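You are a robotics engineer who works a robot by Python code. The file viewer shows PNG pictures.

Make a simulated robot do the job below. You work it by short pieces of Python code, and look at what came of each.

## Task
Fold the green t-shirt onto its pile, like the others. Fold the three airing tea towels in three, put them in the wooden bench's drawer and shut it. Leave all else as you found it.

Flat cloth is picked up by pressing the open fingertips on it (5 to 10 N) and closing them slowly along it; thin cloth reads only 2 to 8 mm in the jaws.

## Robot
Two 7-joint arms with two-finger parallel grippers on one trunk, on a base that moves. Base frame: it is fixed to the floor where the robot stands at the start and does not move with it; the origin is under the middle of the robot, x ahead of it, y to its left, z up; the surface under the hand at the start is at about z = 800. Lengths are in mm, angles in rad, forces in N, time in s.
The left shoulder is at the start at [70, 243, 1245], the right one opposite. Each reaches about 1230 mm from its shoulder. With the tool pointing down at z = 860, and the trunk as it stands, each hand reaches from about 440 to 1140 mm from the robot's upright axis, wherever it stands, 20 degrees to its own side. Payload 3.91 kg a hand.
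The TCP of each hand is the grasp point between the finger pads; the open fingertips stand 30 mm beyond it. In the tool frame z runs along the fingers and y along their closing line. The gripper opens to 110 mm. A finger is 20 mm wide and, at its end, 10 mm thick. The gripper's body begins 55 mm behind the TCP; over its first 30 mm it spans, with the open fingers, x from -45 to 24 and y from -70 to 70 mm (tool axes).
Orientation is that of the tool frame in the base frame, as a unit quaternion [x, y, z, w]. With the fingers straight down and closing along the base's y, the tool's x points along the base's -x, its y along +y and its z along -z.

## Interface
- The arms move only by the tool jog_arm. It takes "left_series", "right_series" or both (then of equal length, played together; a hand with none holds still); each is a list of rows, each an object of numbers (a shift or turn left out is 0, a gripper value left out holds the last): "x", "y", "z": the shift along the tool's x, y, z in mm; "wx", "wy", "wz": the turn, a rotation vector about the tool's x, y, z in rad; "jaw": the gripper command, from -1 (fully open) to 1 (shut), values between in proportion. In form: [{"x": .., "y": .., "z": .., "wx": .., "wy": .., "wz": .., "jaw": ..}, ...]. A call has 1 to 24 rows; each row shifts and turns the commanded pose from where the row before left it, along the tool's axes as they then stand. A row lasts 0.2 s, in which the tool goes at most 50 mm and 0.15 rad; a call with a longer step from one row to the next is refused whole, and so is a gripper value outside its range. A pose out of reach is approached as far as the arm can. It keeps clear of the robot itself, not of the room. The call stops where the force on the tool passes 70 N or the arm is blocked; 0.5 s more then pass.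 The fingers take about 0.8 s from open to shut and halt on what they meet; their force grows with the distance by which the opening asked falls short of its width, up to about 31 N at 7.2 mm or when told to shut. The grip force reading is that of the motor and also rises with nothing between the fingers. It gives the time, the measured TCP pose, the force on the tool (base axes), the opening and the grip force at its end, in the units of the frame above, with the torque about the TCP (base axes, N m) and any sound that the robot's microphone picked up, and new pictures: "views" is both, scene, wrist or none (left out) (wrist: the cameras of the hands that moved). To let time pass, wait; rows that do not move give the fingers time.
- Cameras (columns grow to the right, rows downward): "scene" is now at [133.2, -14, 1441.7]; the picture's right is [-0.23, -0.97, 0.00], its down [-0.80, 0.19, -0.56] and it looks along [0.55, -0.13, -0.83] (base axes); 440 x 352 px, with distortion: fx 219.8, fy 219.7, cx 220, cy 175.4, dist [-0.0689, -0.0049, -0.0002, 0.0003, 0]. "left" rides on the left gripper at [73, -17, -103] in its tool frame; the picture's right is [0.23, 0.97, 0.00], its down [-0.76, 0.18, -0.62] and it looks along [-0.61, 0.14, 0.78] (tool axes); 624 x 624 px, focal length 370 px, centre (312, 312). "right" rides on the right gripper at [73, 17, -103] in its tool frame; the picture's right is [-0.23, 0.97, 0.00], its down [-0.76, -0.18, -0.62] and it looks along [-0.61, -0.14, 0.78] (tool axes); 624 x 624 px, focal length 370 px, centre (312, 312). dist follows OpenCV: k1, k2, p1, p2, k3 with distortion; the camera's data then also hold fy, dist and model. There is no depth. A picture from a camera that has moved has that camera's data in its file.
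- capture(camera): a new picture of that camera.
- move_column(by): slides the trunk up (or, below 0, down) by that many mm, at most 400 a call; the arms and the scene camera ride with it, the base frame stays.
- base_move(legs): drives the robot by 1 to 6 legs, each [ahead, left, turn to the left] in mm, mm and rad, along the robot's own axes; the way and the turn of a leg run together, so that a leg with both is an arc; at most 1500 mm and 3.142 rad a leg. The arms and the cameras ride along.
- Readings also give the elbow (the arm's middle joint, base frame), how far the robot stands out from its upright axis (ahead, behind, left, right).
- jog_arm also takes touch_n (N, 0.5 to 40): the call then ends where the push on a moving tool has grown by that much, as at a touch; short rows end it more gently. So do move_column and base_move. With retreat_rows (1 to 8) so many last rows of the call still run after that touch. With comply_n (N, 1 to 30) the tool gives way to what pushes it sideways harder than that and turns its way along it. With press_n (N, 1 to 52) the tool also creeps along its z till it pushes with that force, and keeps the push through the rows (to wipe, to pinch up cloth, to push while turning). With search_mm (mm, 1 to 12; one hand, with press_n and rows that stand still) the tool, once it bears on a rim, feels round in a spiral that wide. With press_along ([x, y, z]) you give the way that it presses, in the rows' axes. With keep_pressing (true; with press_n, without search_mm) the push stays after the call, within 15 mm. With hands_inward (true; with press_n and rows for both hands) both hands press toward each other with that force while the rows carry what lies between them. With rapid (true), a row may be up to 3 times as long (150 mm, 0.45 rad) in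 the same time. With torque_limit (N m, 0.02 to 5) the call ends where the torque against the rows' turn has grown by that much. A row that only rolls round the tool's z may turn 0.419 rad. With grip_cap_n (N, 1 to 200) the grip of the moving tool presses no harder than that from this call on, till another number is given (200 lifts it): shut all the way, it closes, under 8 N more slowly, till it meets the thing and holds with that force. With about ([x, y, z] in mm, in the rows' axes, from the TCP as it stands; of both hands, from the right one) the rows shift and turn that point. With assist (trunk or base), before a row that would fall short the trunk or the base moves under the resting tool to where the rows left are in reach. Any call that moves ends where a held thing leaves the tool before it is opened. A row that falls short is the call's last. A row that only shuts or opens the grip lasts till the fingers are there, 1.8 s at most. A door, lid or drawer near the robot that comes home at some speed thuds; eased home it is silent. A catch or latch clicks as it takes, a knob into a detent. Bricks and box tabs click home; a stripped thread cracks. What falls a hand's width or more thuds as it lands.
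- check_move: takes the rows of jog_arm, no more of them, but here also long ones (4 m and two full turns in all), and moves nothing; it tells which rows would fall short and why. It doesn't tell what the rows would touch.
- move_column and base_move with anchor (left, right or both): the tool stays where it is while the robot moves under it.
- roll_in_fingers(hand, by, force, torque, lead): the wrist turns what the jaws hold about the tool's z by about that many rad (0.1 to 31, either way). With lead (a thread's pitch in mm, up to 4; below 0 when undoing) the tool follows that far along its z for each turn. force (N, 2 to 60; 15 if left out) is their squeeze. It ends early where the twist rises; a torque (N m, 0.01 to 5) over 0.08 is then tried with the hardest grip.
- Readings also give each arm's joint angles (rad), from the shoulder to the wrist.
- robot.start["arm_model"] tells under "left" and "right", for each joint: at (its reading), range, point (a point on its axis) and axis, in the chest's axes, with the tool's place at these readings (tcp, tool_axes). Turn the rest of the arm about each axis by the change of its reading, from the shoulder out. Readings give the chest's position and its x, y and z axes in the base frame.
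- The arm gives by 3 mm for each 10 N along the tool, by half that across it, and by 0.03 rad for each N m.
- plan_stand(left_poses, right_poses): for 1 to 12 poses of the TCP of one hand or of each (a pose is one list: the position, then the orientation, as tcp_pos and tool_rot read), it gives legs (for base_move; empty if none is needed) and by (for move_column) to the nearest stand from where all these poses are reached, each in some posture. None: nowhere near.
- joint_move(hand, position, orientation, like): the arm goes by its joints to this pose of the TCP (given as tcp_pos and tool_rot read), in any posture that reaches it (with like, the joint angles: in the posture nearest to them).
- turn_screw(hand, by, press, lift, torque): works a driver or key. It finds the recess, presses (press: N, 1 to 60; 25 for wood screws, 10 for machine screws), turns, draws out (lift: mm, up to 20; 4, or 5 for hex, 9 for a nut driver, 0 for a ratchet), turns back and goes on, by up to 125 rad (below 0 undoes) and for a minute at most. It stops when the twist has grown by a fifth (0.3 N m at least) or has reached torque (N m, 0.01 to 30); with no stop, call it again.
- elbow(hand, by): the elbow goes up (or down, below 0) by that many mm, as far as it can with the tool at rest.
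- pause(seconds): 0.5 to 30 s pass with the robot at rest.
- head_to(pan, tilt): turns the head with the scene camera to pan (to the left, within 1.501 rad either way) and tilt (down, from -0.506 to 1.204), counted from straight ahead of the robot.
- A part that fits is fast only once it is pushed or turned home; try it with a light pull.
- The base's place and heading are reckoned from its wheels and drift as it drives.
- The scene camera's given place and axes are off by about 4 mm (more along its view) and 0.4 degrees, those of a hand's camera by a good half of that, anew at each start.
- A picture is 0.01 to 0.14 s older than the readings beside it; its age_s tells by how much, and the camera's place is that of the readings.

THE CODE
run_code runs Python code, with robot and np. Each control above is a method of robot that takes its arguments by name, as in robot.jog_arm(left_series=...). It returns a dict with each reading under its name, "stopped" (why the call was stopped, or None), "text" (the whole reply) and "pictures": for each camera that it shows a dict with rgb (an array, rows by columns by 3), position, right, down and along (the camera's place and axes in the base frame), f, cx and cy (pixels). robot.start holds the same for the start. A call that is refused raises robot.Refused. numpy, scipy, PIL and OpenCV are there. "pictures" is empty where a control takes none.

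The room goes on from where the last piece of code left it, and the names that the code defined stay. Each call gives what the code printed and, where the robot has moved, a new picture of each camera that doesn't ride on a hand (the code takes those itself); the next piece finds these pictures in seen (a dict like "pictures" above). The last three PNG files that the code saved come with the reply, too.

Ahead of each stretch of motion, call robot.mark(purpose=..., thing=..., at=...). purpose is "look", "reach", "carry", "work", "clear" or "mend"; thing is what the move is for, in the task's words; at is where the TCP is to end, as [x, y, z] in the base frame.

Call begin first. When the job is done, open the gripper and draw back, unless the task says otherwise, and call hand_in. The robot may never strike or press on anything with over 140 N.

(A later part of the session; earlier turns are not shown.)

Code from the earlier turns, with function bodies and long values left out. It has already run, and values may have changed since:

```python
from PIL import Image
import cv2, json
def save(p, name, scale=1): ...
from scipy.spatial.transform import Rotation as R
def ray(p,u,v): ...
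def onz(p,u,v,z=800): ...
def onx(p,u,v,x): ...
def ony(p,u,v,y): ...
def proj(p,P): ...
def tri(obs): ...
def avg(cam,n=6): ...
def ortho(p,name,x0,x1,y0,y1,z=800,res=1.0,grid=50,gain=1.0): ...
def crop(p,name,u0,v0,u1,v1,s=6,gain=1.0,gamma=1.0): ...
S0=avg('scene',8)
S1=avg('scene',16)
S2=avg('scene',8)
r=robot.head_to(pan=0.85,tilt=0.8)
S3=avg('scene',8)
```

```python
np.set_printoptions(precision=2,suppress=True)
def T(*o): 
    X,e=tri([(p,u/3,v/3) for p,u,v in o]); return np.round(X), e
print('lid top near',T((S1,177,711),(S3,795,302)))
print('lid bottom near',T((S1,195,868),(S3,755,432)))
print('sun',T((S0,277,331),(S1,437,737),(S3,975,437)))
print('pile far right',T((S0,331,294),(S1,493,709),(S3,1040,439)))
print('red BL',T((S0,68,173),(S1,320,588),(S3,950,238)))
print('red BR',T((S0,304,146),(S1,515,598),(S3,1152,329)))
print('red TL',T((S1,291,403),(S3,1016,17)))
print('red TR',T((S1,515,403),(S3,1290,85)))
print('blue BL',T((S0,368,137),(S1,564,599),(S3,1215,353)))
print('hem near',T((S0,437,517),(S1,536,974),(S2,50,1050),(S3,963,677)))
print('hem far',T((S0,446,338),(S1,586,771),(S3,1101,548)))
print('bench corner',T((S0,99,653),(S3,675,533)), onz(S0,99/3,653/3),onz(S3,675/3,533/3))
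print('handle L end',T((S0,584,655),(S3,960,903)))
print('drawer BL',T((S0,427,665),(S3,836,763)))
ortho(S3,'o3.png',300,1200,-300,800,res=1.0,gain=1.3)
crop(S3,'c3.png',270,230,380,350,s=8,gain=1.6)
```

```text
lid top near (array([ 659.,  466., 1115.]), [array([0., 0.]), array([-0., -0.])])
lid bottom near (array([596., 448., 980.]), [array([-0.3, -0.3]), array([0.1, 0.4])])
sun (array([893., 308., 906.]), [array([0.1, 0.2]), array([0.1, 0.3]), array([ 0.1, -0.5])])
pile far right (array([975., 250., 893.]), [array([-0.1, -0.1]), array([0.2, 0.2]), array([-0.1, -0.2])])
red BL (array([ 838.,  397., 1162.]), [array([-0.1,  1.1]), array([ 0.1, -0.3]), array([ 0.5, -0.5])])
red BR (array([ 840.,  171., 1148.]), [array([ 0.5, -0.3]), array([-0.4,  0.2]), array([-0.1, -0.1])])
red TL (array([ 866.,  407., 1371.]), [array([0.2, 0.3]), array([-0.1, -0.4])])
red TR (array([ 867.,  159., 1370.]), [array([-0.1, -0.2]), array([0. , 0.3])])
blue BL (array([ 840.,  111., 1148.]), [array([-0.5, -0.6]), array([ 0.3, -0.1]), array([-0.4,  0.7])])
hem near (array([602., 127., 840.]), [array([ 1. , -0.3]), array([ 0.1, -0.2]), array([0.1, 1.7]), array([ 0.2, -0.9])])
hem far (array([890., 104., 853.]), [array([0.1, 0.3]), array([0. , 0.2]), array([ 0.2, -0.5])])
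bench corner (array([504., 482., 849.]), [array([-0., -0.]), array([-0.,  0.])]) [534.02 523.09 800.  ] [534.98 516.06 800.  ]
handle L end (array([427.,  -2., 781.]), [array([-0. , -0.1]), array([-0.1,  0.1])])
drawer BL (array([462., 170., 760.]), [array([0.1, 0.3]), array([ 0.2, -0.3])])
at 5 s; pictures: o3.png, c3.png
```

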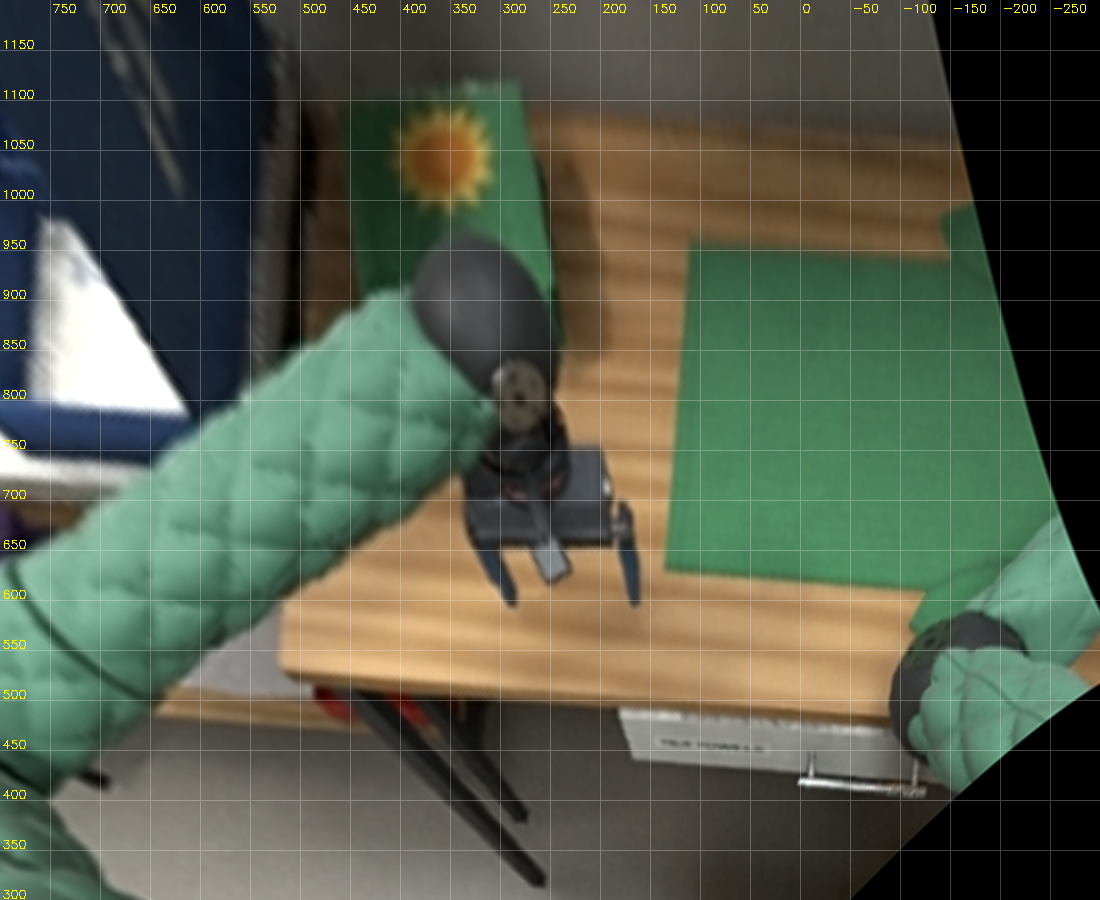

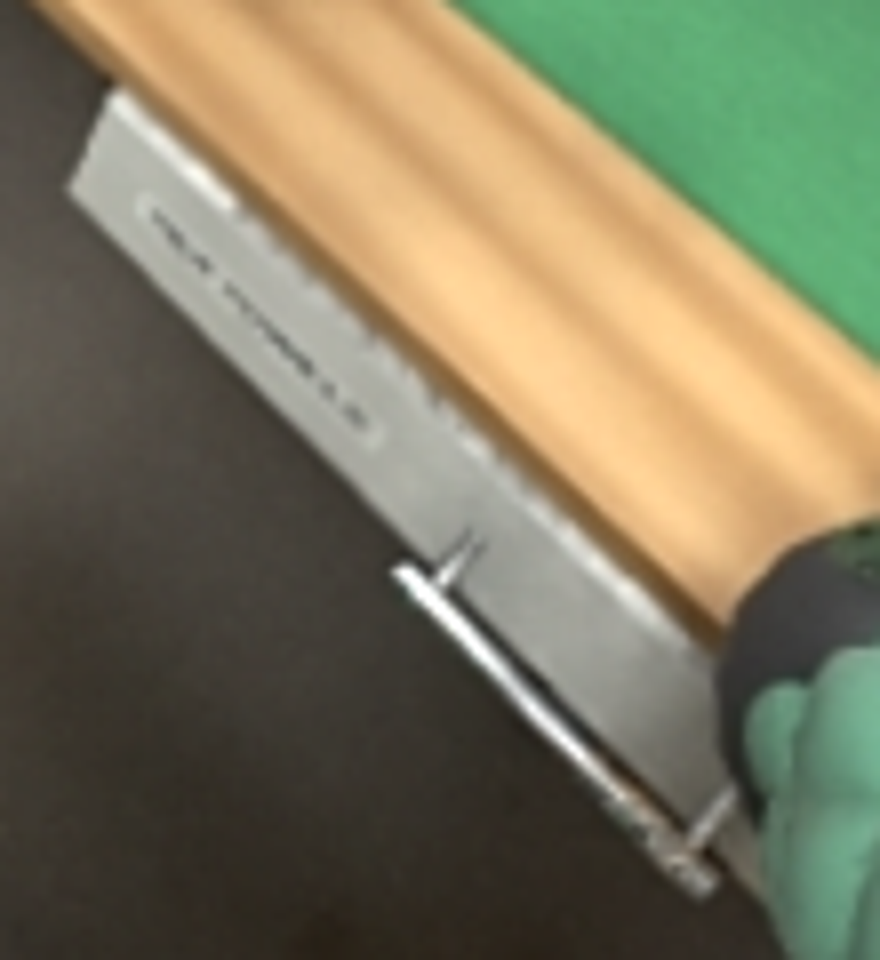

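```python
AM=robot.start['arm_model']
def fk(side,q,full=False):
    m=AM[side]; Rm=np.eye(3); t=np.zeros(3); pts=[]; axs=[]
    for i in range(7):
        a=np.array(m['axis'][i]); a=a/np.linalg.norm(a); p=np.array(m['point'][i])
        pts.append(Rm@p+t); axs.append(Rm@a)
        Ri=R.from_rotvec(a*(q[i]-m['at'][i])).as_matrix()
        t=Rm@(p-Ri@p)+t; Rm=Rm@Ri
    tcp=Rm@np.array(m['tcp'])+t; Rt=Rm@np.array(m['tool_axes']).T
    return (tcp,Rt,np.array(pts),np.array(axs)) if full else (tcp,Rt)
st=robot.start
C=np.array(st['chest position']); CA=np.array(st['chest axes']).T
for s in('left','right'):
    tcp,Rt,pts,axs=fk(s,st[s+'_joint angles'],True)
    print(s,C+CA@tcp,st[s+'_tcp_pos']); print((CA@pts.T).T+C)
    print(fk(s,np.zeros(7),True))
c=robot.check_move(right_series=[{'y':300,'z':-50}])
print(c)
c=robot.check_move(right_series=[{'y':300,'x':-900}])
print(c)
print(r['text'])
```

```text
left [592.97 221.81 849.52] [600.5, 223.7, 842.7]
[[  70.    155.91 1245.5 ]
 [  69.99  242.51 1245.45]
 [ 138.75  369.55 1171.55]
 [ 329.93  645.94  993.47]
 [ 434.15  519.36  996.56]
 [ 591.63  221.69 1039.44]
 [ 592.05  221.71  984.44]]
(array([   69.82,   242.48, -1228.14]), array([[-1.  ,  0.  ,  0.01],
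       [ 0.  ,  1.  ,  0.  ],
       [-0.01,  0.  , -1.  ]]), array([[   59.1 ,   153.6 ,     1.6 ],
       [   59.06,   240.2 ,     1.71],
       [   60.53,   240.55,  -160.53],
       [  100.93,   241.13,  -538.71],
       [   65.19,   241.5 ,  -698.76],
       [   68.12,   242.1 , -1038.22],
       [   68.65,   242.22, -1093.22]]), array([[ 0.  , -1.  , -0.  ],
       [ 1.  , -0.  ,  0.01],
       [-0.01, -0.  ,  1.  ],
       [-0.  , -1.  , -0.  ],
       [-0.01, -0.  ,  1.  ],
       [-0.  , -1.  , -0.  ],
       [-0.01, -0.  ,  1.  ]]))
right [ 716.54 -513.39  886.95] [724.2, -511.3, 880.6]
[[  70.02 -155.89 1245.46]
 [  70.03 -242.49 1245.42]
 [ 179.17 -201.11 1132.85]
 [ 456.31 -131.82  881.53]
 [ 558.64 -251.07  928.38]
 [ 714.88 -513.22 1076.98]
 [ 715.41 -513.29 1021.98]]
(array([   70.01,  -242.49, -1229.12]), array([[-1.  ,  0.  ,  0.01],
       [ 0.  ,  1.  ,  0.  ],
       [-0.01,  0.  , -1.  ]]), array([[   59.1 ,  -158.2 ,     1.  ],
       [   59.07,  -244.8 ,     0.81],
       [   60.48,  -244.51,  -161.33],
       [  100.94,  -243.79,  -539.65],
       [   65.24,  -243.45,  -699.69],
       [   68.27,  -242.85, -1039.1 ],
       [   68.82,  -242.71, -1094.11]]), array([[ 0.  , -1.  , -0.  ],
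       [-1.  ,  0.  , -0.01],
       [ 0.01,  0.  , -1.  ],
       [ 0.  , -1.  , -0.  ],
       [ 0.01,  0.  , -1.  ],
       [ 0.  , -1.  , -0.  ],
       [ 0.01,  0.  , -1.  ]]))
{'stopped': None, 'text': "right hand would fall short: row 1 (row 1: the arm would meet the robot's body; short by 286.0 mm and 0.0 rad; another posture of the arm reaches the last pose; with assist the robot looks for a place from which the rows are in reach)", 'right hand would fall short': "row 1 (row 1: the arm would meet the robot's body; short by 286.0 mm and 0.0 rad; another posture of the arm reaches the last pose; with assist the robot looks for a place from which the rows are in reach)", 'pictures': {}}
{'stopped': None, 'text': 'right hand would fall short: row 1 (row 1: the arm is stretched; short by 564.0 mm and 0.0 rad; no clear posture reaches the last pose from here; it does with the base 600.0 mm ahead and 0.0 to the left; with assist the robot looks for a place from which the rows are in reach)', 'right hand would fall short': 'row 1 (row 1: the arm is stretched; short by 564.0 mm and 0.0 rad; no clear posture reaches the last pose from here; it does with the base 600.0 mm ahead and 0.0 to the left; with assist the robot looks for a place from which the rows are in reach)', 'pictures': {}}
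t: 5.2
left_tcp_pos: [600.7, 223.8, 842.6]
left_tool_rot: [0.0, 1.0, -0.001, -0.002]
left_force: [-0.2, 0.3, 0.1]
left_torque: [-0.04, -0.02, 0.0]
left_opening: 110.1
left_gripper_force: 0.1
left_joint angles: [0.747, 0.899, -1.035, 2.149, 1.08, -1.693, 1.08]
left_elbow: [330.0, 646.0, 993.0]
right_tcp_pos: [724.0, -511.2, 880.6]
right_tool_rot: [0.0, 1.0, -0.001, -0.001]
right_force: [0.0, -0.2, 0.1]
right_torque: [0.03, 0.0, 0.0]
right_opening: 110.1
right_gripper_force: 0.0
right_joint angles: [0.77, -0.258, 0.867, 1.763, -0.799, -2.019, -1.03]
right_elbow: [456.0, -130.9, 881.0]
trunk travel left (down, up): [-690.0, 250.0]
robot x, y, heading: [0.5, 1.5, -0.002]
stands out: [790.0, 270.0, 740.0, 580.0]
chest position: [10.9, 2.3, 1244.7]
chest axes: [[1.0, 0.0001, -0.0088], [-0.0001, 1.0, -0.0019], [0.0088, 0.0019, 1.0]]
head pan, tilt: [0.852, 0.798]
at 5 s; pictures: scene
```

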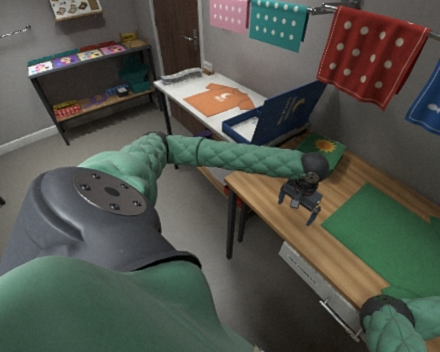

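```python
LAST={}
def show(r):
    LAST.update({k:v for k,v in r.items() if k!='pictures'})
    print('t',r.get('t'),'stopped',r.get('stopped'))
    for s in('left','right'):
        if s+'_tcp_pos' in r:
            print(' ',s,'tcp',r[s+'_tcp_pos'],'rot',r[s+'_tool_rot'],'F',r[s+'_force'],'open',r[s+'_opening'],'gf',r[s+'_gripper_force'])
            print('     q',r[s+'_joint angles'],'elbow',r[s+'_elbow'])
    known=('stopped','text','t','pictures','chest axes','head pan, tilt','stands out')
    print('  ',{k:v for k,v in r.items() if k not in known and not k.startswith(('left_','right_'))})
    ex={k:v for k,v in r.items() if k.startswith(('left_','right_')) and k.split('_',1)[1] not in('tcp_pos','tool_rot','force','torque','opening','gripper_force','joint angles','elbow')}
    if ex: print('  ',ex)
robot.mark(purpose='reach',thing='green t-shirt',at=[600,224,843])
r=robot.move_column(by=200,anchor='both'); show(r)
```

```text
t 6.8 stopped None
  left tcp [600.4, 223.3, 842.2] rot [0.0, 1.0, -0.002, -0.002] F [-0.3, 0.3, 0.0] open 110.1 gf 0.2
     q [0.698, 0.888, -1.073, 2.098, 1.012, -1.625, 1.058] elbow [319.0, 642.0, 1029.0]
  right tcp [724.0, -511.5, 880.3] rot [0.0, 1.0, -0.001, -0.001] F [-0.2, -0.1, -0.1] open 110.1 gf 0.0
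     q [0.728, -0.271, 0.901, 1.724, -0.759, -1.939, -1.004] elbow [439.0, -126.0, 919.0]
   {'right hand out of reach, approached as far as the arm can': 'row 1', 'trunk travel left (down, up)': [-744.0, 196.0], 'robot x, y, heading': [0.5, 1.5, -0.002], 'chest position': [11.2, 2.5, 1297.8]}
at 7 s; pictures: scene
```

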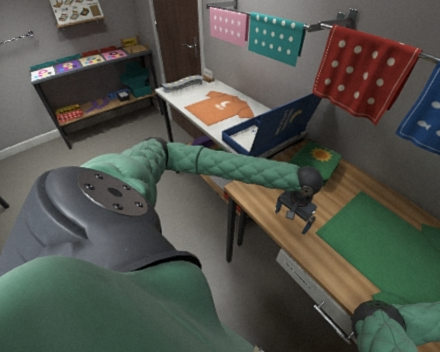

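```python
S4=avg('scene',8)
RNG=np.array(AM['left']['range'])
def chest(base=None,cz=None):
    if base is None: base=LAST['robot x, y, heading']
    if cz is None: cz=LAST['chest position'][2]
    Rz=R.from_euler('z',base[2]).as_matrix()
    Ry=R.from_euler('y',0.0088).as_matrix()
    return np.array([base[0],base[1],0])+Rz@np.array([10.5,0.8,cz]), Rz@Ry
def fkw(side,q,ch):
    tcp,Rt,pts,axs=fk(side,q,True); C,A=ch
    return C+A@tcp+A@np.array([7.5,2,-6.6]), A@Rt, (A@pts.T).T+C, (A@axs.T).T
def jac(tcp,pts,axs):
    return np.vstack([np.cross(axs,tcp-pts).T/1000,axs.T])
def ik(side,pos,Rt,ch,q0,qref=None,n=60,k=0.3):
    q=np.array(q0,float)
    for i in range(n):
        t,Rc,pts,axs=fkw(side,q,ch)
        e=np.r_[(np.array(pos)-t)/1000,R.from_matrix(Rt@Rc.T).as_rotvec()]
        J=jac(t,pts,axs); Ji=J.T@np.linalg.inv(J@J.T+1e-5*np.eye(6))
        dq=Ji@e
        if qref is not None and i<n-8: dq+=k*(np.eye(7)-Ji@J)@(np.array(qref)-q)
        elif np.linalg.norm(e)<1e-5: break
        m=np.abs(dq).max()
        if m>0.3: dq*=0.3/m
        q=q+dq
    return q,np.linalg.norm(e)
for s in('left','right'):
    q=np.array(st[s+'_joint angles'])
    Rt=R.from_quat(st[s+'_tool_rot']).as_matrix()
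    for cz in np.linspace(1244.7,1297.8,10): q,e=ik(s,st[s+'_tcp_pos'],Rt,chest(cz=cz),q)
    print(s,np.round(q,3),LAST[s+'_joint angles'],fkw(s,q,chest())[2][3])
TH=np.radians(-4.6)
U=np.array([np.cos(TH),np.sin(TH),0]); V=np.array([-np.sin(TH),np.cos(TH),0]); Z=np.array([0,0,1.])
def uv(P): P=np.array(P,float); return np.stack([P@U,P@V,P@Z],-1)
def W(u,v,z): return u*U+v*V+z*Z
for n,P in dict(upright=(415,-400,0),benchL=(534,520,800),hemN=(630,140,800),hemF=(960,118,800),armN=(610,-120,800),armF=(938,-143,800),cuffI=(985,-137,800),cuffO=(1028,-225,800),neckF=(812,-320,800),wall=(1085,200,800),wall2=(1025,-500,800),redTL=(866,407,1371),yelTR=(814,-470,1369)).items(): print(n,uv(P))
```

```text
left [ 0.7   0.89 -1.07  2.1   1.02 -1.63  1.06] [0.698, 0.888, -1.073, 2.098, 1.012, -1.625, 1.058] [ 320.35  641.58 1030.56]
right [ 0.73 -0.27  0.89  1.72 -0.77 -1.94 -1.  ] [0.728, -0.271, 0.901, 1.724, -0.759, -1.939, -1.004] [ 439.74 -127.06  919.26]
upright [ 445.74 -365.43    0.  ]
benchL [490.58 561.15 800.  ]
hemN [616.74 190.07 800.  ]
hemF [947.44 194.61 800.  ]
armN [617.66 -70.69 800.  ]
armF [946.45 -67.31 800.  ]
cuffI [992.81 -57.56 800.  ]
cuffO [1042.73 -141.83  800.  ]
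neckF [ 835.05 -253.85  800.  ]
wall [1065.47  286.37  800.  ]
wall2 [1061.8  -416.19  800.  ]
redTL [ 830.57  475.14 1371.  ]
yelTR [ 849.07 -403.2  1369.  ]
at 7 s; pictures: none, as the robot has not moved
```

```python
BOX={'shelf':((-600,450),(-900,-362),(0,2000)),'bench':((488,1065),(-575,562),(770,800)),'wall':((1063,1200),(-2000,2000),(0,2500)),
     'lid':((640,1065),(555,620),(800,1110)),'table2':((520,1065),(560,1900),(830,900)),'towels':((815,870),(-410,480),(1125,1385)),'drawer':((420,900),(-290,225),(660,780))}
def boxd(P,b):
    lo=np.array([x[0] for x in b]); hi=np.array([x[1] for x in b])
    return np.linalg.norm(np.maximum(np.maximum(lo-P,P-hi),0),axis=-1)
def body(side,q,ch):
    t,Rt,pts,axs=fkw(side,q,ch)
    S,E,Wr=pts[1],pts[3],pts[5]
    P=[];rad=[]
    for a in np.linspace(0,1,10): P.append(S+(E-S)*a); rad.append(70-15*a)
    for a in np.linspace(0,1,12): P.append(E+(Wr-E)*a); rad.append(55-10*a)
    P.append(t+Rt@[0,0,-190]);rad.append(45)
    P.append(t+Rt@[0,0,-130]);rad.append(42)
    for y in(-62,62):
        for x in (-37,16):
            for z in(-60,-85): P.append(t+Rt@[x,y,z]);rad.append(8)
    P.append(t+Rt@[73,-17 if side=='left' else 17,-103]);rad.append(25)
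    return np.array(P),np.array(rad)
def clear(side,q,ch):
    P,rad=body(side,q,ch); Q=uv(P)
    return {k:(boxd(Q,b)-rad).min() for k,b in BOX.items()}
def trunkd(side,q,ch):
    P,rad=body(side,q,ch); C,A=ch; Q=(P-C)@A
    return (boxd(Q,((-150,130),(-130,130),(-900,0)))-rad)[3:].min()
def ori(az,pitch=0,roll=0):
    """tool down; az: direction of tool y in bench frame (deg from u); pitch: tip leans to +u; roll: tip leans to +v"""
    a=np.radians(az); y=np.cos(a)*U+np.sin(a)*V; z=-Z; x=np.cross(y,z)
    M=np.stack([x,y,z],1)
    return R.from_rotvec(np.radians(roll)*U).as_matrix()@R.from_rotvec(-np.radians(pitch)*V).as_matrix()@M
def interp(p0,R0,p1,R1,n):
    rv=R.from_matrix(R1@R0.T).as_rotvec()
    return [(p0+(p1-p0)*a,R.from_rotvec(rv*a).as_matrix()@R0) for a in np.linspace(0,1,n+1)[1:]]
def sim(side,q,poses,ch,verbose=True):
    q=np.array(q,float)
    for (p,Rt) in poses:
        t,Rc,_,_=fkw(side,q,ch); mn={}; jm=9; em=0
        n=int(max(np.linalg.norm(p-t)/15,np.linalg.norm(R.from_matrix(Rt@Rc.T).as_rotvec())/0.05,1))+1
        for pp,RR in interp(t,Rc,np.array(p,float),Rt,n):
            q,e=ik(side,pp,RR,ch,q,n=8); em=max(em,e)
            c=clear(side,q,ch); c['trunk']=trunkd(side,q,ch)
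            for k in c: mn[k]=min(mn.get(k,1e9),c[k])
            jm=min(jm,np.minimum(q-RNG[:,0],RNG[:,1]-q).min())
        if verbose: print(side[0],np.round(uv(p)),'q',np.round(q,2),'E',np.round(uv(fkw(side,q,ch)[2][3])),'jm %.2f'%jm,{k:int(v) for k,v in mn.items() if v<70},'ERR' if em>2e-3 else '')
    return q
b=W(0,170,0); ch=chest([b[0],b[1],TH],1420)
qL,_=ik('left',W(635,170,880),ori(0),ch,[0.2,0.5,-0.5,1.6,0.3,-1.5,0],qref=[0.2,0.5,-0.5,1.6,0.3,-1.5,0])
qR,_=ik('right',W(545,-130,880),ori(180),ch,[0.2,0.3,0,1.6,0,-1.5,0],qref=[0.2,0.3,0,1.6,0,-1.5,0])
print(ori(0),ori(180))
for az in (0,180):
  qL,_=ik('left',W(635,170,880),ori(az),ch,[0.2,0.5,-0.5,1.6,0.3,-1.5,0],qref=[0.2,0.5,-0.5,1.6,0.3,-1.5,0])
  sim('left',qL,[(W(635,170,830),ori(az)),(W(700,170,900),ori(az)),(W(770,170,835),ori(az,-20)),(W(930,170,830),ori(az)),(W(800,170,840),ori(az,40))],ch)
for az in (0,180):
  qR,_=ik('right',W(545,-130,880),ori(az),ch,[0.2,0.3,0,1.6,0,-1.5,0],qref=[0.2,0.3,0,1.6,0,-1.5,0])
  sim('right',qR,[(W(545,-130,830),ori(az)),(W(700,-130,950),ori(az)),(W(850,-130,835),ori(az,-20)),(W(985,-130,830),ori(az)),(W(860,-130,930),ori(az,30)),(W(720,-130,840),ori(az,40))],ch)
```

```text
[[ 0.08  1.    0.  ]
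 [ 1.   -0.08  0.  ]
 [ 0.    0.   -1.  ]] [[-0.08 -1.    0.  ]
 [-1.    0.08  0.  ]
 [ 0.    0.   -1.  ]]
l [635. 170. 830.] q [ 0.44  0.32 -0.89  1.75  0.55 -1.77 -0.64] E [314. 552. 959.] jm 0.17 {} 
l [700. 170. 900.] q [ 0.56  0.28 -0.84  1.7   0.61 -1.85 -0.68] E [370. 534. 987.] jm 0.15 {} 
l [770. 170. 835.] q [ 0.67  0.15 -0.81  1.24  0.79 -1.91 -0.85] E [ 425.  466. 1016.] jm 0.10 {'bench': 62, 'towels': 37} 
l [930. 170. 830.] q [ 0.85  0.06 -0.84  0.89  0.63 -1.52 -1.  ] E [ 493.  418. 1082.] jm 0.13 {'bench': 64, 'wall': 62, 'towels': 36, 'trunk': 68} 
l [800. 170. 840.] q [ 0.53  0.32 -0.98  1.6   0.04 -1.24 -0.57] E [352. 554. 982.] jm 0.49 {'bench': 38, 'towels': 42, 'drawer': 58} 
l [635. 170. 830.] q [ 0.07 -0.36 -0.14  1.75 -0.36 -1.86  1.65] E [141. 217. 920.] jm 0.03 {'trunk': -61} 
l [700. 170. 900.] q [ 0.23 -0.37 -0.11  1.7  -0.36 -1.96  1.63] E [219. 211. 940.] jm 0.03 {'trunk': -61} 
l [770. 170. 835.] q [ 0.47 -0.36  0.04  1.24 -0.31 -2.06  1.66] E [331. 222. 986.] jm -0.05 {'bench': 62, 'towels': 37, 'trunk': -41} 
l [930. 170. 830.] q [ 0.7  -0.31  0.06  0.89 -0.27 -1.6   1.72] E [ 429.  251. 1049.] jm -0.01 {'bench': 64, 'wall': 63, 'towels': 47, 'trunk': -12} 
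l [800. 170. 840.] q [ 0.15 -0.3  -0.15  1.6  -0.38 -1.1   1.72] E [182. 246. 917.] jm 0.08 {'bench': 38, 'towels': 50, 'drawer': 58, 'trunk': -53} 
r [ 545. -130.  830.] q [ 0.02 -0.38  0.42  2.03 -0.37 -1.87  1.02] E [116. 113. 913.] jm 0.02 {'trunk': -60} 
r [ 700. -130.  950.] q [ 0.36 -0.3   0.39  1.86 -0.46 -2.05  1.06] E [284.  76. 945.] jm -0.04 {'trunk': -60} 
r [ 850. -130.  835.] q [ 0.66 -0.17  0.45  1.08 -0.51 -1.98  1.24] E [ 425.    2. 1018.] jm -0.04 {'bench': 62, 'towels': -4, 'trunk': -4} 
r [ 985. -130.  830.] q [ 0.83 -0.11  0.47  0.77 -0.42 -1.53  1.33] E [ 491.  -30. 1082.] jm 0.07 {'bench': 64, 'wall': 7, 'towels': 30, 'trunk': 38} 
r [ 860. -130.  930.] q [ 0.45 -0.31  0.45  1.65 -0.25 -1.44  1.11] E [324.  78. 966.] jm 0.09 {'wall': 22, 'towels': -6, 'trunk': 1} 
r [ 720. -130.  840.] q [ 0.12 -0.39  0.47  1.87 -0.04 -1.19  0.98] E [161. 116. 921.] jm 0.01 {'bench': 38, 'towels': 30, 'drawer': 58, 'trunk': -60} 
r [ 545. -130.  830.] q [ 0.01  0.64 -0.39  2.03  0.59 -1.73 -1.  ] E [ 108. -384.  977.] jm 0.21 {'shelf': -55} 
r [ 700. -130.  950.] q [ 0.36  0.56 -0.4   1.86  0.69 -1.93 -1.05] E [ 267. -348.  996.] jm 0.07 {'shelf': -55, 'towels': 69} 
r [ 850. -130.  835.] q [ 0.69  0.36 -0.55  1.08  0.69 -1.92 -1.28] E [ 420. -245. 1044.] jm 0.06 {'shelf': -34, 'bench': 62, 'towels': -4} 
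r [ 985. -130.  830.] q [ 0.85  0.27 -0.57  0.77  0.58 -1.49 -1.4 ] E [ 486. -198. 1096.] jm 0.12 {'shelf': 65, 'bench': 64, 'wall': 8, 'towels': 26} 
r [ 860. -130.  930.] q [ 0.45  0.53 -0.47  1.65  0.44 -1.35 -1.11] E [ 308. -330. 1006.] jm 0.51 {'shelf': -23, 'wall': 22, 'towels': -6} 
r [ 720. -130.  840.] q [ 0.1   0.6  -0.44  1.87  0.21 -1.08 -0.97] E [ 149. -366.  971.] jm 0.64 {'shelf': -55, 'bench': 38, 'towels': 30, 'drawer': 58}
at 7 s; pictures: none, as the robot has not moved
```

```python
def swivel(side,q,ch):
    t,Rt,pts,axs=fkw(side,q,ch); S,E,Wr=pts[1],pts[3],pts[5]
    a=(Wr-S)/np.linalg.norm(Wr-S); d=-Z-(-Z@a)*a; d/=np.linalg.norm(d)
    o=np.cross(a,d)*(1 if side=='left' else -1)
    e=E-S; return np.degrees(np.arctan2(e@o,e@d))
def ikS(side,pos,Rt,ch,sw,q0=None):
    q,e=ik(side,pos,Rt,ch,q0 if q0 is not None else [0.3,0.2,0,1.6,0,-1.5,0],n=60)
    for i in range(60):
        d=sw-swivel(side,q,ch); d=(d+180)%360-180
        if abs(d)<0.2: break
        t,Rc,pts,axs=fkw(side,q,ch); n=np.linalg.svd(jac(t,pts,axs))[2][-1]
        g=(swivel(side,q+1e-3*n,ch)-swivel(side,q,ch))/1e-3
        q,e=ik(side,pos,Rt,ch,q+n*np.clip(d/g,-0.15,0.15),n=10)
    q[6]=(q[6]+np.pi)%(2*np.pi)-np.pi
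    return q
print(swivel('left',LAST['left_joint angles'],chest()),swivel('right',LAST['right_joint angles'],chest()))
for bv,bu,cz in((170,0,1480),(200,-50,1460)):
  b=W(bu,bv,0); ch=chest([b[0],b[1],TH],cz); print('---',bv,bu,cz)
  for sw in (45,):
    az=0
    qL=ikS('left',W(635,170,880),ori(az),ch,sw)
    sim('left',qL,[(W(635,170,830),ori(az)),(W(700,170,900),ori(az)),(W(770,170,835),ori(az,-20)),(W(930,170,830),ori(az)),(W(800,170,840),ori(az,40))],ch)
  for sw in (10,25):
    az=180
    qR=ikS('right',W(545,-130,880),ori(az),ch,sw)
    sim('right',qR,[(W(545,-130,830),ori(az)),(W(700,-130,930),ori(az)),(W(850,-130,835),ori(az,-15)),(W(985,-130,830),ori(az)),(W(860,-130,930),ori(az,30)),(W(720,-130,840),ori(az,40))],ch)
```

```text
71.56474175492858 -42.765855541297746
--- 170 0 1480
l [635. 170. 830.] q [ 0.5   0.36 -1.03  1.65  0.61 -1.61 -0.59] E [ 332.  572. 1035.] jm 0.33 {} 
l [700. 170. 900.] q [ 0.6   0.33 -0.99  1.62  0.68 -1.7  -0.63] E [ 381.  559. 1063.] jm 0.31 {} 
l [770. 170. 835.] q [ 0.71  0.17 -0.95  1.12  0.88 -1.76 -0.85] E [ 437.  474. 1088.] jm 0.25 {'bench': 62, 'towels': 37} 
l [930. 170. 830.] q [ 0.88  0.05 -0.98  0.74  0.73 -1.37 -1.01] E [ 500.  406. 1152.] jm 0.28 {'bench': 64, 'wall': 62, 'towels': 16, 'trunk': 65} 
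l [800. 170. 840.] q [ 0.58  0.34 -1.11  1.5   0.05 -1.14 -0.45] E [ 368.  562. 1055.] jm 0.48 {'bench': 38, 'towels': 24, 'drawer': 58, 'trunk': 69} 
r [ 545. -130.  830.] q [-0.12  0.13  0.01  1.93  0.13 -1.81 -1.54] E [  44. -143.  943.] jm 0.12 {} 
r [ 700. -130.  930.] q [ 0.21  0.13 -0.01  1.77  0.14 -1.98 -1.54] E [ 219. -143.  964.] jm 0.03 {} 
r [ 850. -130.  835.] q [ 0.57  0.1  -0.06  1.03  0.12 -1.86 -1.57] E [ 392. -127. 1047.] jm 0.03 {'bench': 68, 'towels': 7} 
r [ 985. -130.  830.] q [ 0.82  0.08 -0.07  0.59  0.1  -1.41 -1.6 ] E [ 491. -114. 1141.] jm 0.18 {'wall': 8, 'towels': 9} 
r [ 860. -130.  930.] q [ 0.32  0.12 -0.02  1.57  0.11 -1.36 -1.55] E [ 272. -137.  981.] jm 0.49 {'wall': 22, 'towels': -6} 
r [ 720. -130.  840.] q [-0.03  0.12  0.01  1.77  0.1  -1.05 -1.55] E [  92. -135.  942.] jm 0.52 {'bench': 38, 'towels': 30, 'drawer': 58} 
r [ 545. -130.  830.] q [-0.1   0.34 -0.15  1.93  0.32 -1.76 -1.31] E [  54. -246.  967.] jm 0.17 {'shelf': 56} 
r [ 700. -130.  930.] q [ 0.23  0.31 -0.17  1.77  0.36 -1.93 -1.34] E [ 223. -231.  985.] jm 0.08 {'shelf': 61} 
r [ 850. -130.  835.] q [ 0.59  0.21 -0.27  1.03  0.35 -1.83 -1.45] E [ 394. -177. 1059.] jm 0.08 {'bench': 68, 'towels': 7} 
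r [ 985. -130.  830.] q [ 0.83  0.14 -0.28  0.59  0.3  -1.4  -1.53] E [ 491. -139. 1146.] jm 0.21 {'wall': 8, 'towels': 8} 
r [ 860. -130.  930.] q [ 0.34  0.29 -0.21  1.57  0.24 -1.33 -1.37] E [ 275. -220. 1000.] jm 0.56 {'wall': 22, 'towels': -6} 
r [ 720. -130.  840.] q [-0.01  0.31 -0.17  1.77  0.14 -1.02 -1.31] E [ 101. -233.  963.] jm 0.69 {'bench': 38, 'towels': 30, 'drawer': 58} 
--- 200 -50 1460
l [635. 170. 830.] q [ 0.58  0.29 -1.04  1.55  0.64 -1.62 -0.61] E [ 324.  566. 1030.] jm 0.32 {} 
l [700. 170. 900.] q [ 0.69  0.26 -0.99  1.5   0.7  -1.69 -0.65] E [ 371.  550. 1063.] jm 0.31 {} 
l [770. 170. 835.] q [ 0.81  0.08 -0.96  0.94  0.89 -1.74 -0.9 ] E [ 425.  454. 1102.] jm 0.27 {'bench': 62, 'towels': 37, 'trunk': 66} 
l [930. 170. 830.] q [ 1.03 -0.14 -0.97  0.32  0.78 -1.25 -1.15] E [ 486.  335. 1207.] jm 0.26 {'bench': 64, 'wall': 62, 'towels': 2, 'trunk': 48} 
l [800. 170. 840.] q [ 0.68  0.28 -1.15  1.39  0.11 -1.13 -0.45] E [ 364.  558. 1059.] jm 0.35 {'bench': 38, 'towels': 16, 'drawer': 58, 'trunk': 56} 
r [ 545. -130.  830.] q [-0.02  0.14  0.06  1.86  0.14 -1.85 -1.59] E [  48. -119.  924.] jm 0.08 {} 
r [ 700. -130.  930.] q [ 0.31  0.14  0.02  1.66  0.14 -1.98 -1.58] E [ 220. -121.  962.] jm 0.03 {} 
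r [ 850. -130.  835.] q [ 0.7   0.12 -0.04  0.85  0.11 -1.81 -1.62] E [ 394. -105. 1073.] jm 0.03 {'bench': 68, 'towels': 7} 
r [ 985. -130.  830.] q [ 1.15  0.08 -0.06 -0.01  0.09 -1.14 -1.66] E [ 527.  -87. 1275.] jm -0.05 {'wall': 22, 'towels': -37} ERR
r [ 860. -130.  930.] q [ 1.68  0.17  0.08 -1.17  0.09  0.01 -1.85] E [ 545. -141. 1554.] jm -1.21 {'wall': 35, 'towels': -47} 
r [ 720. -130.  840.] q [ 1.54  0.32  0.22 -1.41 -0.08  0.53 -1.88] E [ 531. -221. 1481.] jm -1.45 {'bench': 38, 'towels': 30, 'drawer': 58} 
r [ 545. -130.  830.] q [-0.01  0.34 -0.11  1.86  0.35 -1.8  -1.37] E [  51. -221.  949.] jm 0.14 {} 
r [ 700. -130.  930.] q [ 0.32  0.32 -0.15  1.66  0.37 -1.93 -1.39] E [ 219. -206.  983.] jm 0.08 {} 
r [ 850. -130.  835.] q [ 0.71  0.21 -0.26  0.85  0.34 -1.79 -1.52] E [ 395. -146. 1082.] jm 0.08 {'bench': 68, 'towels': 7} 
r [ 985. -130.  830.] q [ 1.15  0.08 -0.28 -0.01  0.31 -1.14 -1.66] E [ 527.  -77. 1273.] jm -0.05 {'wall': 22, 'towels': -37} ERR
r [ 860. -130.  930.] q [ 1.68  0.18  0.08 -1.17  0.36  0.01 -2.12] E [ 544. -143. 1554.] jm -1.21 {'wall': 35, 'towels': -47} 
r [ 720. -130.  840.] q [ 1.5   0.44  0.39 -1.41  0.    0.52 -2.16] E [ 504. -287. 1460.] jm -1.45 {'shelf': 37, 'bench': 38, 'towels': 30, 'drawer': 58}
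at 7 s; pictures: none, as the robot has not moved
```

```python
b=W(0,170,0); ch=chest([b[0],b[1],TH],1450)
for s in('left','right'): print(s,clear(s,LAST[s+'_joint angles'],ch), uv(fkw(s,LAST[s+'_joint angles'],ch)[0]))
robot.mark(purpose='reach',thing='green t-shirt',at=[float(x) for x in fkw('left',LAST['left_joint angles'],ch)[0]])
r=robot.move_column(by=152); show(r)
def drive_to(u,v,th=TH,**kw):
    x,y,h=LAST['robot x, y, heading']; T_=W(u,v,0)[:2]-[x,y]; dth=th-h
    # arc leg: chord is rotated by dth/2
    a=h+dth/2; k=1 if abs(dth)<1e-6 else (dth/2)/np.sin(dth/2)
    leg=[float(k*(np.cos(a)*T_[0]+np.sin(a)*T_[1])),float(k*(-np.sin(a)*T_[0]+np.cos(a)*T_[1])),float(dth)]
    print('leg',leg); r=robot.base_move(legs=[leg],**kw); show(r); return r
r=drive_to(0,170)
r=robot.head_to(pan=-0.1,tilt=0.85); show(r)
S5=avg('scene',10); save(S5,'s5.png',3)
L5=avg('left',2); save(L5,'l5.png',1.5)
R5=avg('right',2); save(R5,'r5.png',1.5)
```

```text
left {'shelf': np.float64(697.8498942831473), 'bench': np.float64(245.9548738890062), 'wall': np.float64(418.1200519514907), 'lid': np.float64(91.89381457924661), 'table2': np.float64(178.42702021249863), 'towels': np.float64(170.84068717752007), 'drawer': np.float64(285.7790419842911)} [600.08 393.18 994.11]
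right {'shelf': np.float64(177.73278997461304), 'bench': np.float64(220.4637119604903), 'wall': np.float64(295.32210868905963), 'lid': np.float64(494.76690361301735), 'table2': np.float64(495.1958166557175), 'towels': np.float64(48.25462435308964), 'drawer': np.float64(236.01402278548267)} [ 723.08 -341.98 1030.03]
t 9.2 stopped None
  left tcp [600.5, 223.9, 994.3] rot [0.0, 1.0, -0.002, -0.002] F [-0.1, 0.4, 0.1] open 110.1 gf 0.1
     q [0.696, 0.888, -1.072, 2.101, 1.011, -1.627, 1.058] elbow [318.0, 642.0, 1181.0]
  right tcp [724.6, -510.9, 1031.7] rot [0.0, 1.0, -0.001, -0.001] F [0.0, 0.0, 0.1] open 110.1 gf 0.0
     q [0.728, -0.272, 0.901, 1.726, -0.759, -1.939, -1.004] elbow [439.0, -125.0, 1071.0]
   {'trunk travel left (down, up)': [-896.0, 44.0], 'robot x, y, heading': [0.5, 1.5, -0.002], 'chest position': [12.6, 2.8, 1449.9]}
leg [6.216245107723882, 168.39348564596332, -0.07828514559173916]
t 12.4 stopped None
  left tcp [629.2, 344.6, 994.3] rot [0.041, 0.999, -0.002, -0.002] F [-0.3, 0.5, 0.1] open 110.1 gf 0.0
     q [0.695, 0.89, -1.07, 2.1, 1.012, -1.625, 1.056] elbow [381.0, 783.1, 1182.0]
  right tcp [692.5, -397.8, 1033.1] rot [0.04, 0.999, -0.002, -0.001] F [0.1, -0.5, -0.1] open 110.1 gf 0.1
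     q [0.641, -0.197, 0.773, 1.728, -0.625, -2.018, -0.902] elbow [409.0, -26.0, 1038.0]
   {'trunk travel left (down, up)': [-896.0, 44.0], 'robot x, y, heading': [15.0, 166.2, -0.081], 'chest position': [24.6, 171.4, 1450.2]}
t 14.1 stopped None
  left tcp [629.1, 342.6, 994.8] rot [0.041, 0.999, -0.001, -0.002] F [0.3, 0.2, 0.1] open 110.1 gf 0.0
     q [0.696, 0.89, -1.07, 2.1, 1.011, -1.625, 1.056] elbow [381.0, 782.0, 1181.0]
  right tcp [692.0, -399.3, 1032.8] rot [0.041, 0.999, -0.001, -0.001] F [0.1, -0.3, 0.0] open 110.1 gf 0.0
     q [0.641, -0.197, 0.775, 1.728, -0.625, -2.018, -0.902] elbow [409.0, -27.0, 1038.0]
   {'trunk travel left (down, up)': [-896.0, 44.0], 'robot x, y, heading': [15.0, 166.0, -0.081], 'chest position': [24.5, 169.7, 1450.2]}
at 14 s; pictures: scene, s5.png, l5.png, r5.png
```

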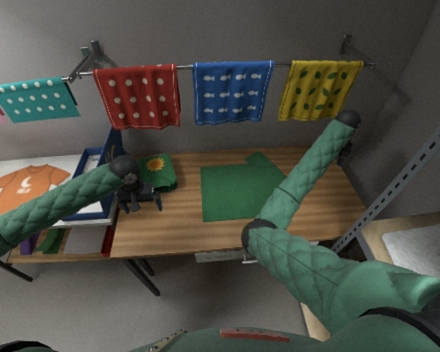

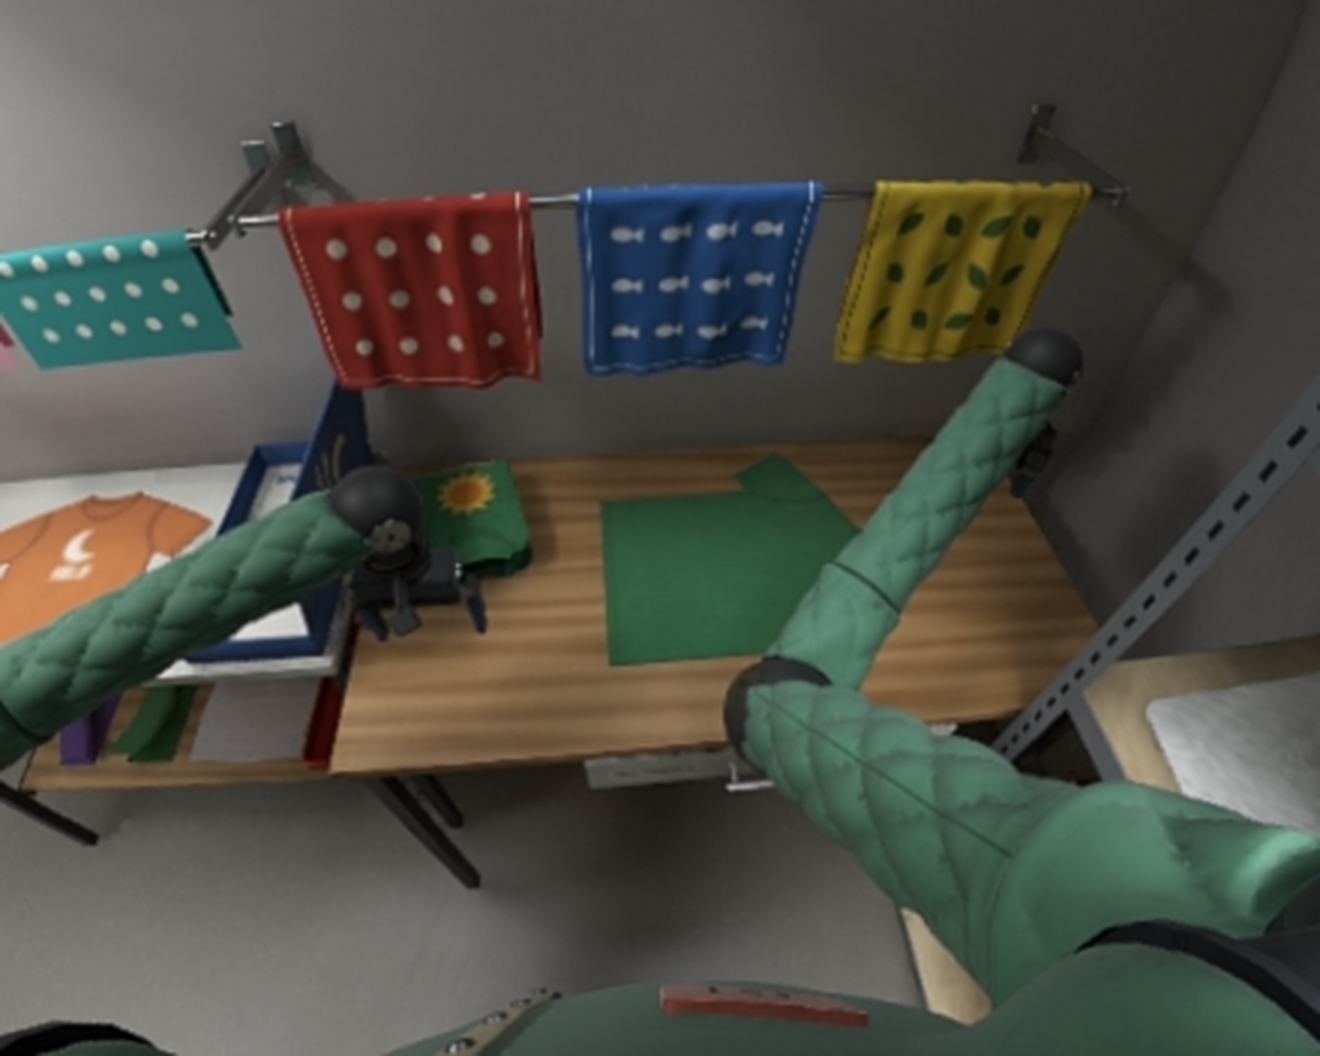

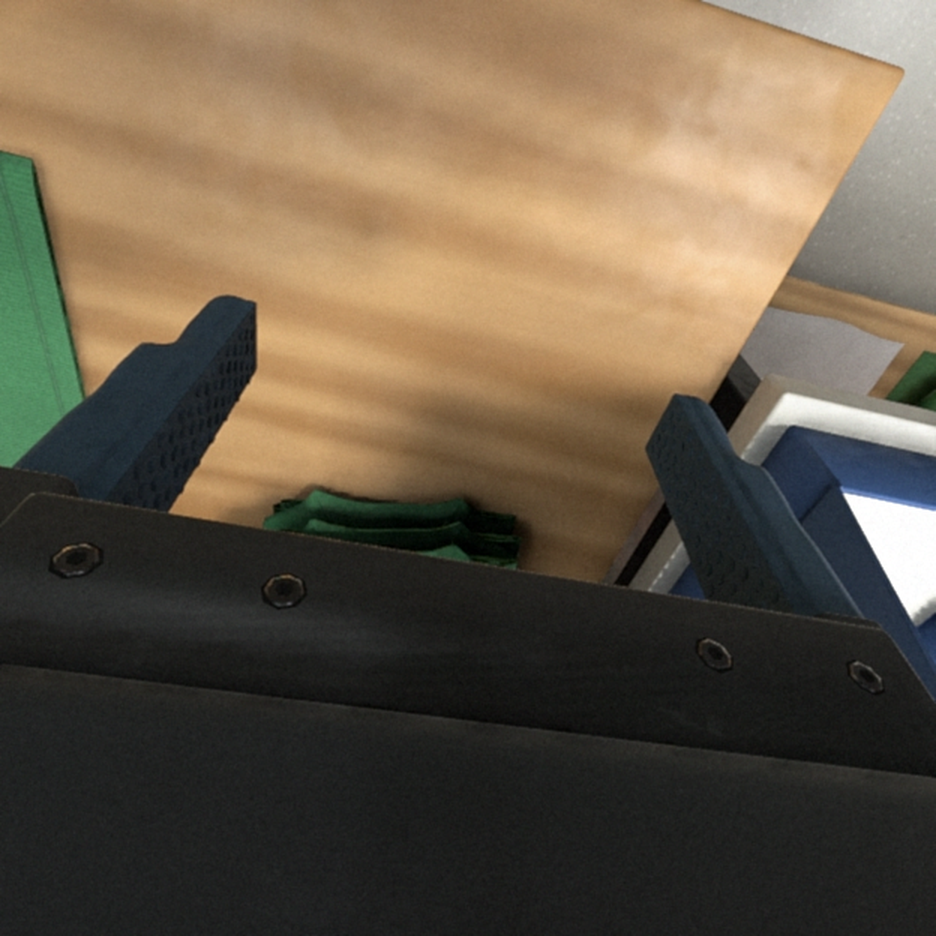

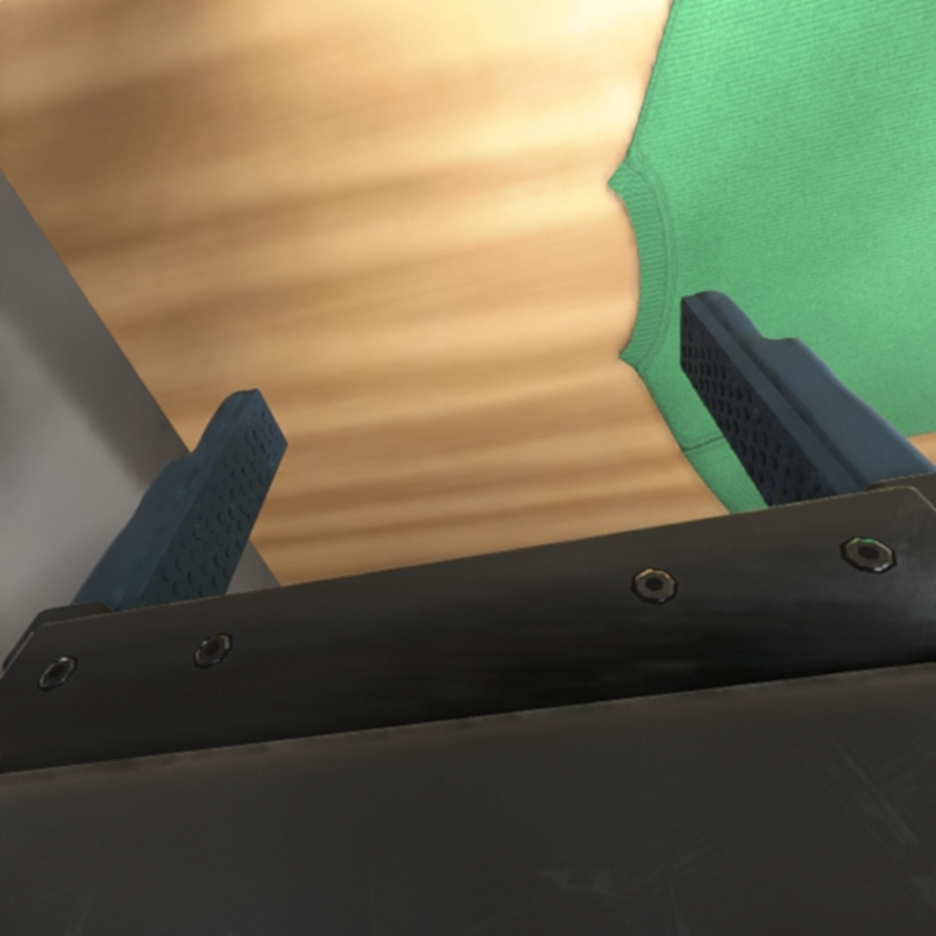

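```python
def orthoB(p,name,u0,u1,v0,v1,z=800,res=1.0,grid=50,gain=1.0,marks=()):
    us=np.arange(u1,u0,-res); vs=np.arange(v1,v0,-res)
    A,B=np.meshgrid(us,vs,indexing='ij')
    P=A.reshape(-1,1)*U+B.reshape(-1,1)*V+z*Z
    px=proj(p,P); px[((P-p['position'])@p['along'])<=0]=-100
    px=px.reshape(A.shape+(2,)).astype(np.float32)
    im=cv2.remap(p['rgb'],px[...,0]-0.5,px[...,1]-0.5,cv2.INTER_CUBIC)
    im=np.clip(im.astype(float)*gain,0,255).astype(np.uint8)
    if grid:
        ov=im.copy()
        gx=np.arange(np.ceil(u0/grid)*grid,u1,grid); gy=np.arange(np.ceil(v0/grid)*grid,v1,grid)
        for x in gx: r_=int(round((u1-x)/res)); cv2.line(ov,(0,r_),(im.shape[1],r_),(255,255,255),1)
        for y in gy: c=int(round((v1-y)/res)); cv2.line(ov,(c,0),(c,im.shape[0]),(255,255,255),1)
        im=cv2.addWeighted(ov,0.25,im,0.75,0)
        for x in gx: cv2.putText(im,str(int(x)),(2,int(round((u1-x)/res))-2),cv2.FONT_HERSHEY_SIMPLEX,0.4,(255,255,0),1)
        for y in gy: cv2.putText(im,str(int(y)),(int(round((v1-y)/res))+2,12),cv2.FONT_HERSHEY_SIMPLEX,0.4,(255,255,0),1)
    for m in marks: cv2.circle(im,(int((v1-m[1])/res),int((u1-m[0])/res)),4,(255,0,0),1)
    if name: Image.fromarray(im).save(name)
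    return im
orthoB(S5,'o5.png',450,1150,-400,650,gain=1.5)
orthoB(L5,'ol5.png',450,900,100,650,res=0.6)
orthoB(R5,'or5.png',550,1000,-600,0,res=0.6)
print('hem corner',uv(onz(L5,32/1.5,157/1.5)),'bench corner',uv(onz(L5,903/1.5,70/1.5)))
print('neck',uv(onz(R5,608/1.5,183/1.5)),uv(onz(R5,619/1.5,356/1.5)))
print(uv(tri([(L5,32/1.5,157/1.5),(S5,610/3,665/3)])[0]),uv(tri([(L5,903/1.5,70/1.5),(S5,330/3,771/3)])[0]))
```

```text
hem corner [619.84 183.56 800.  ] bench corner [497.98 561.95 800.  ]
neck [ 731.36 -266.03  800.  ] [ 838.54 -266.88  800.  ]
[617.65 186.38 803.3 ] [496.94 571.41 786.93]
at 14 s; pictures: o5.png, ol5.png, or5.png
```

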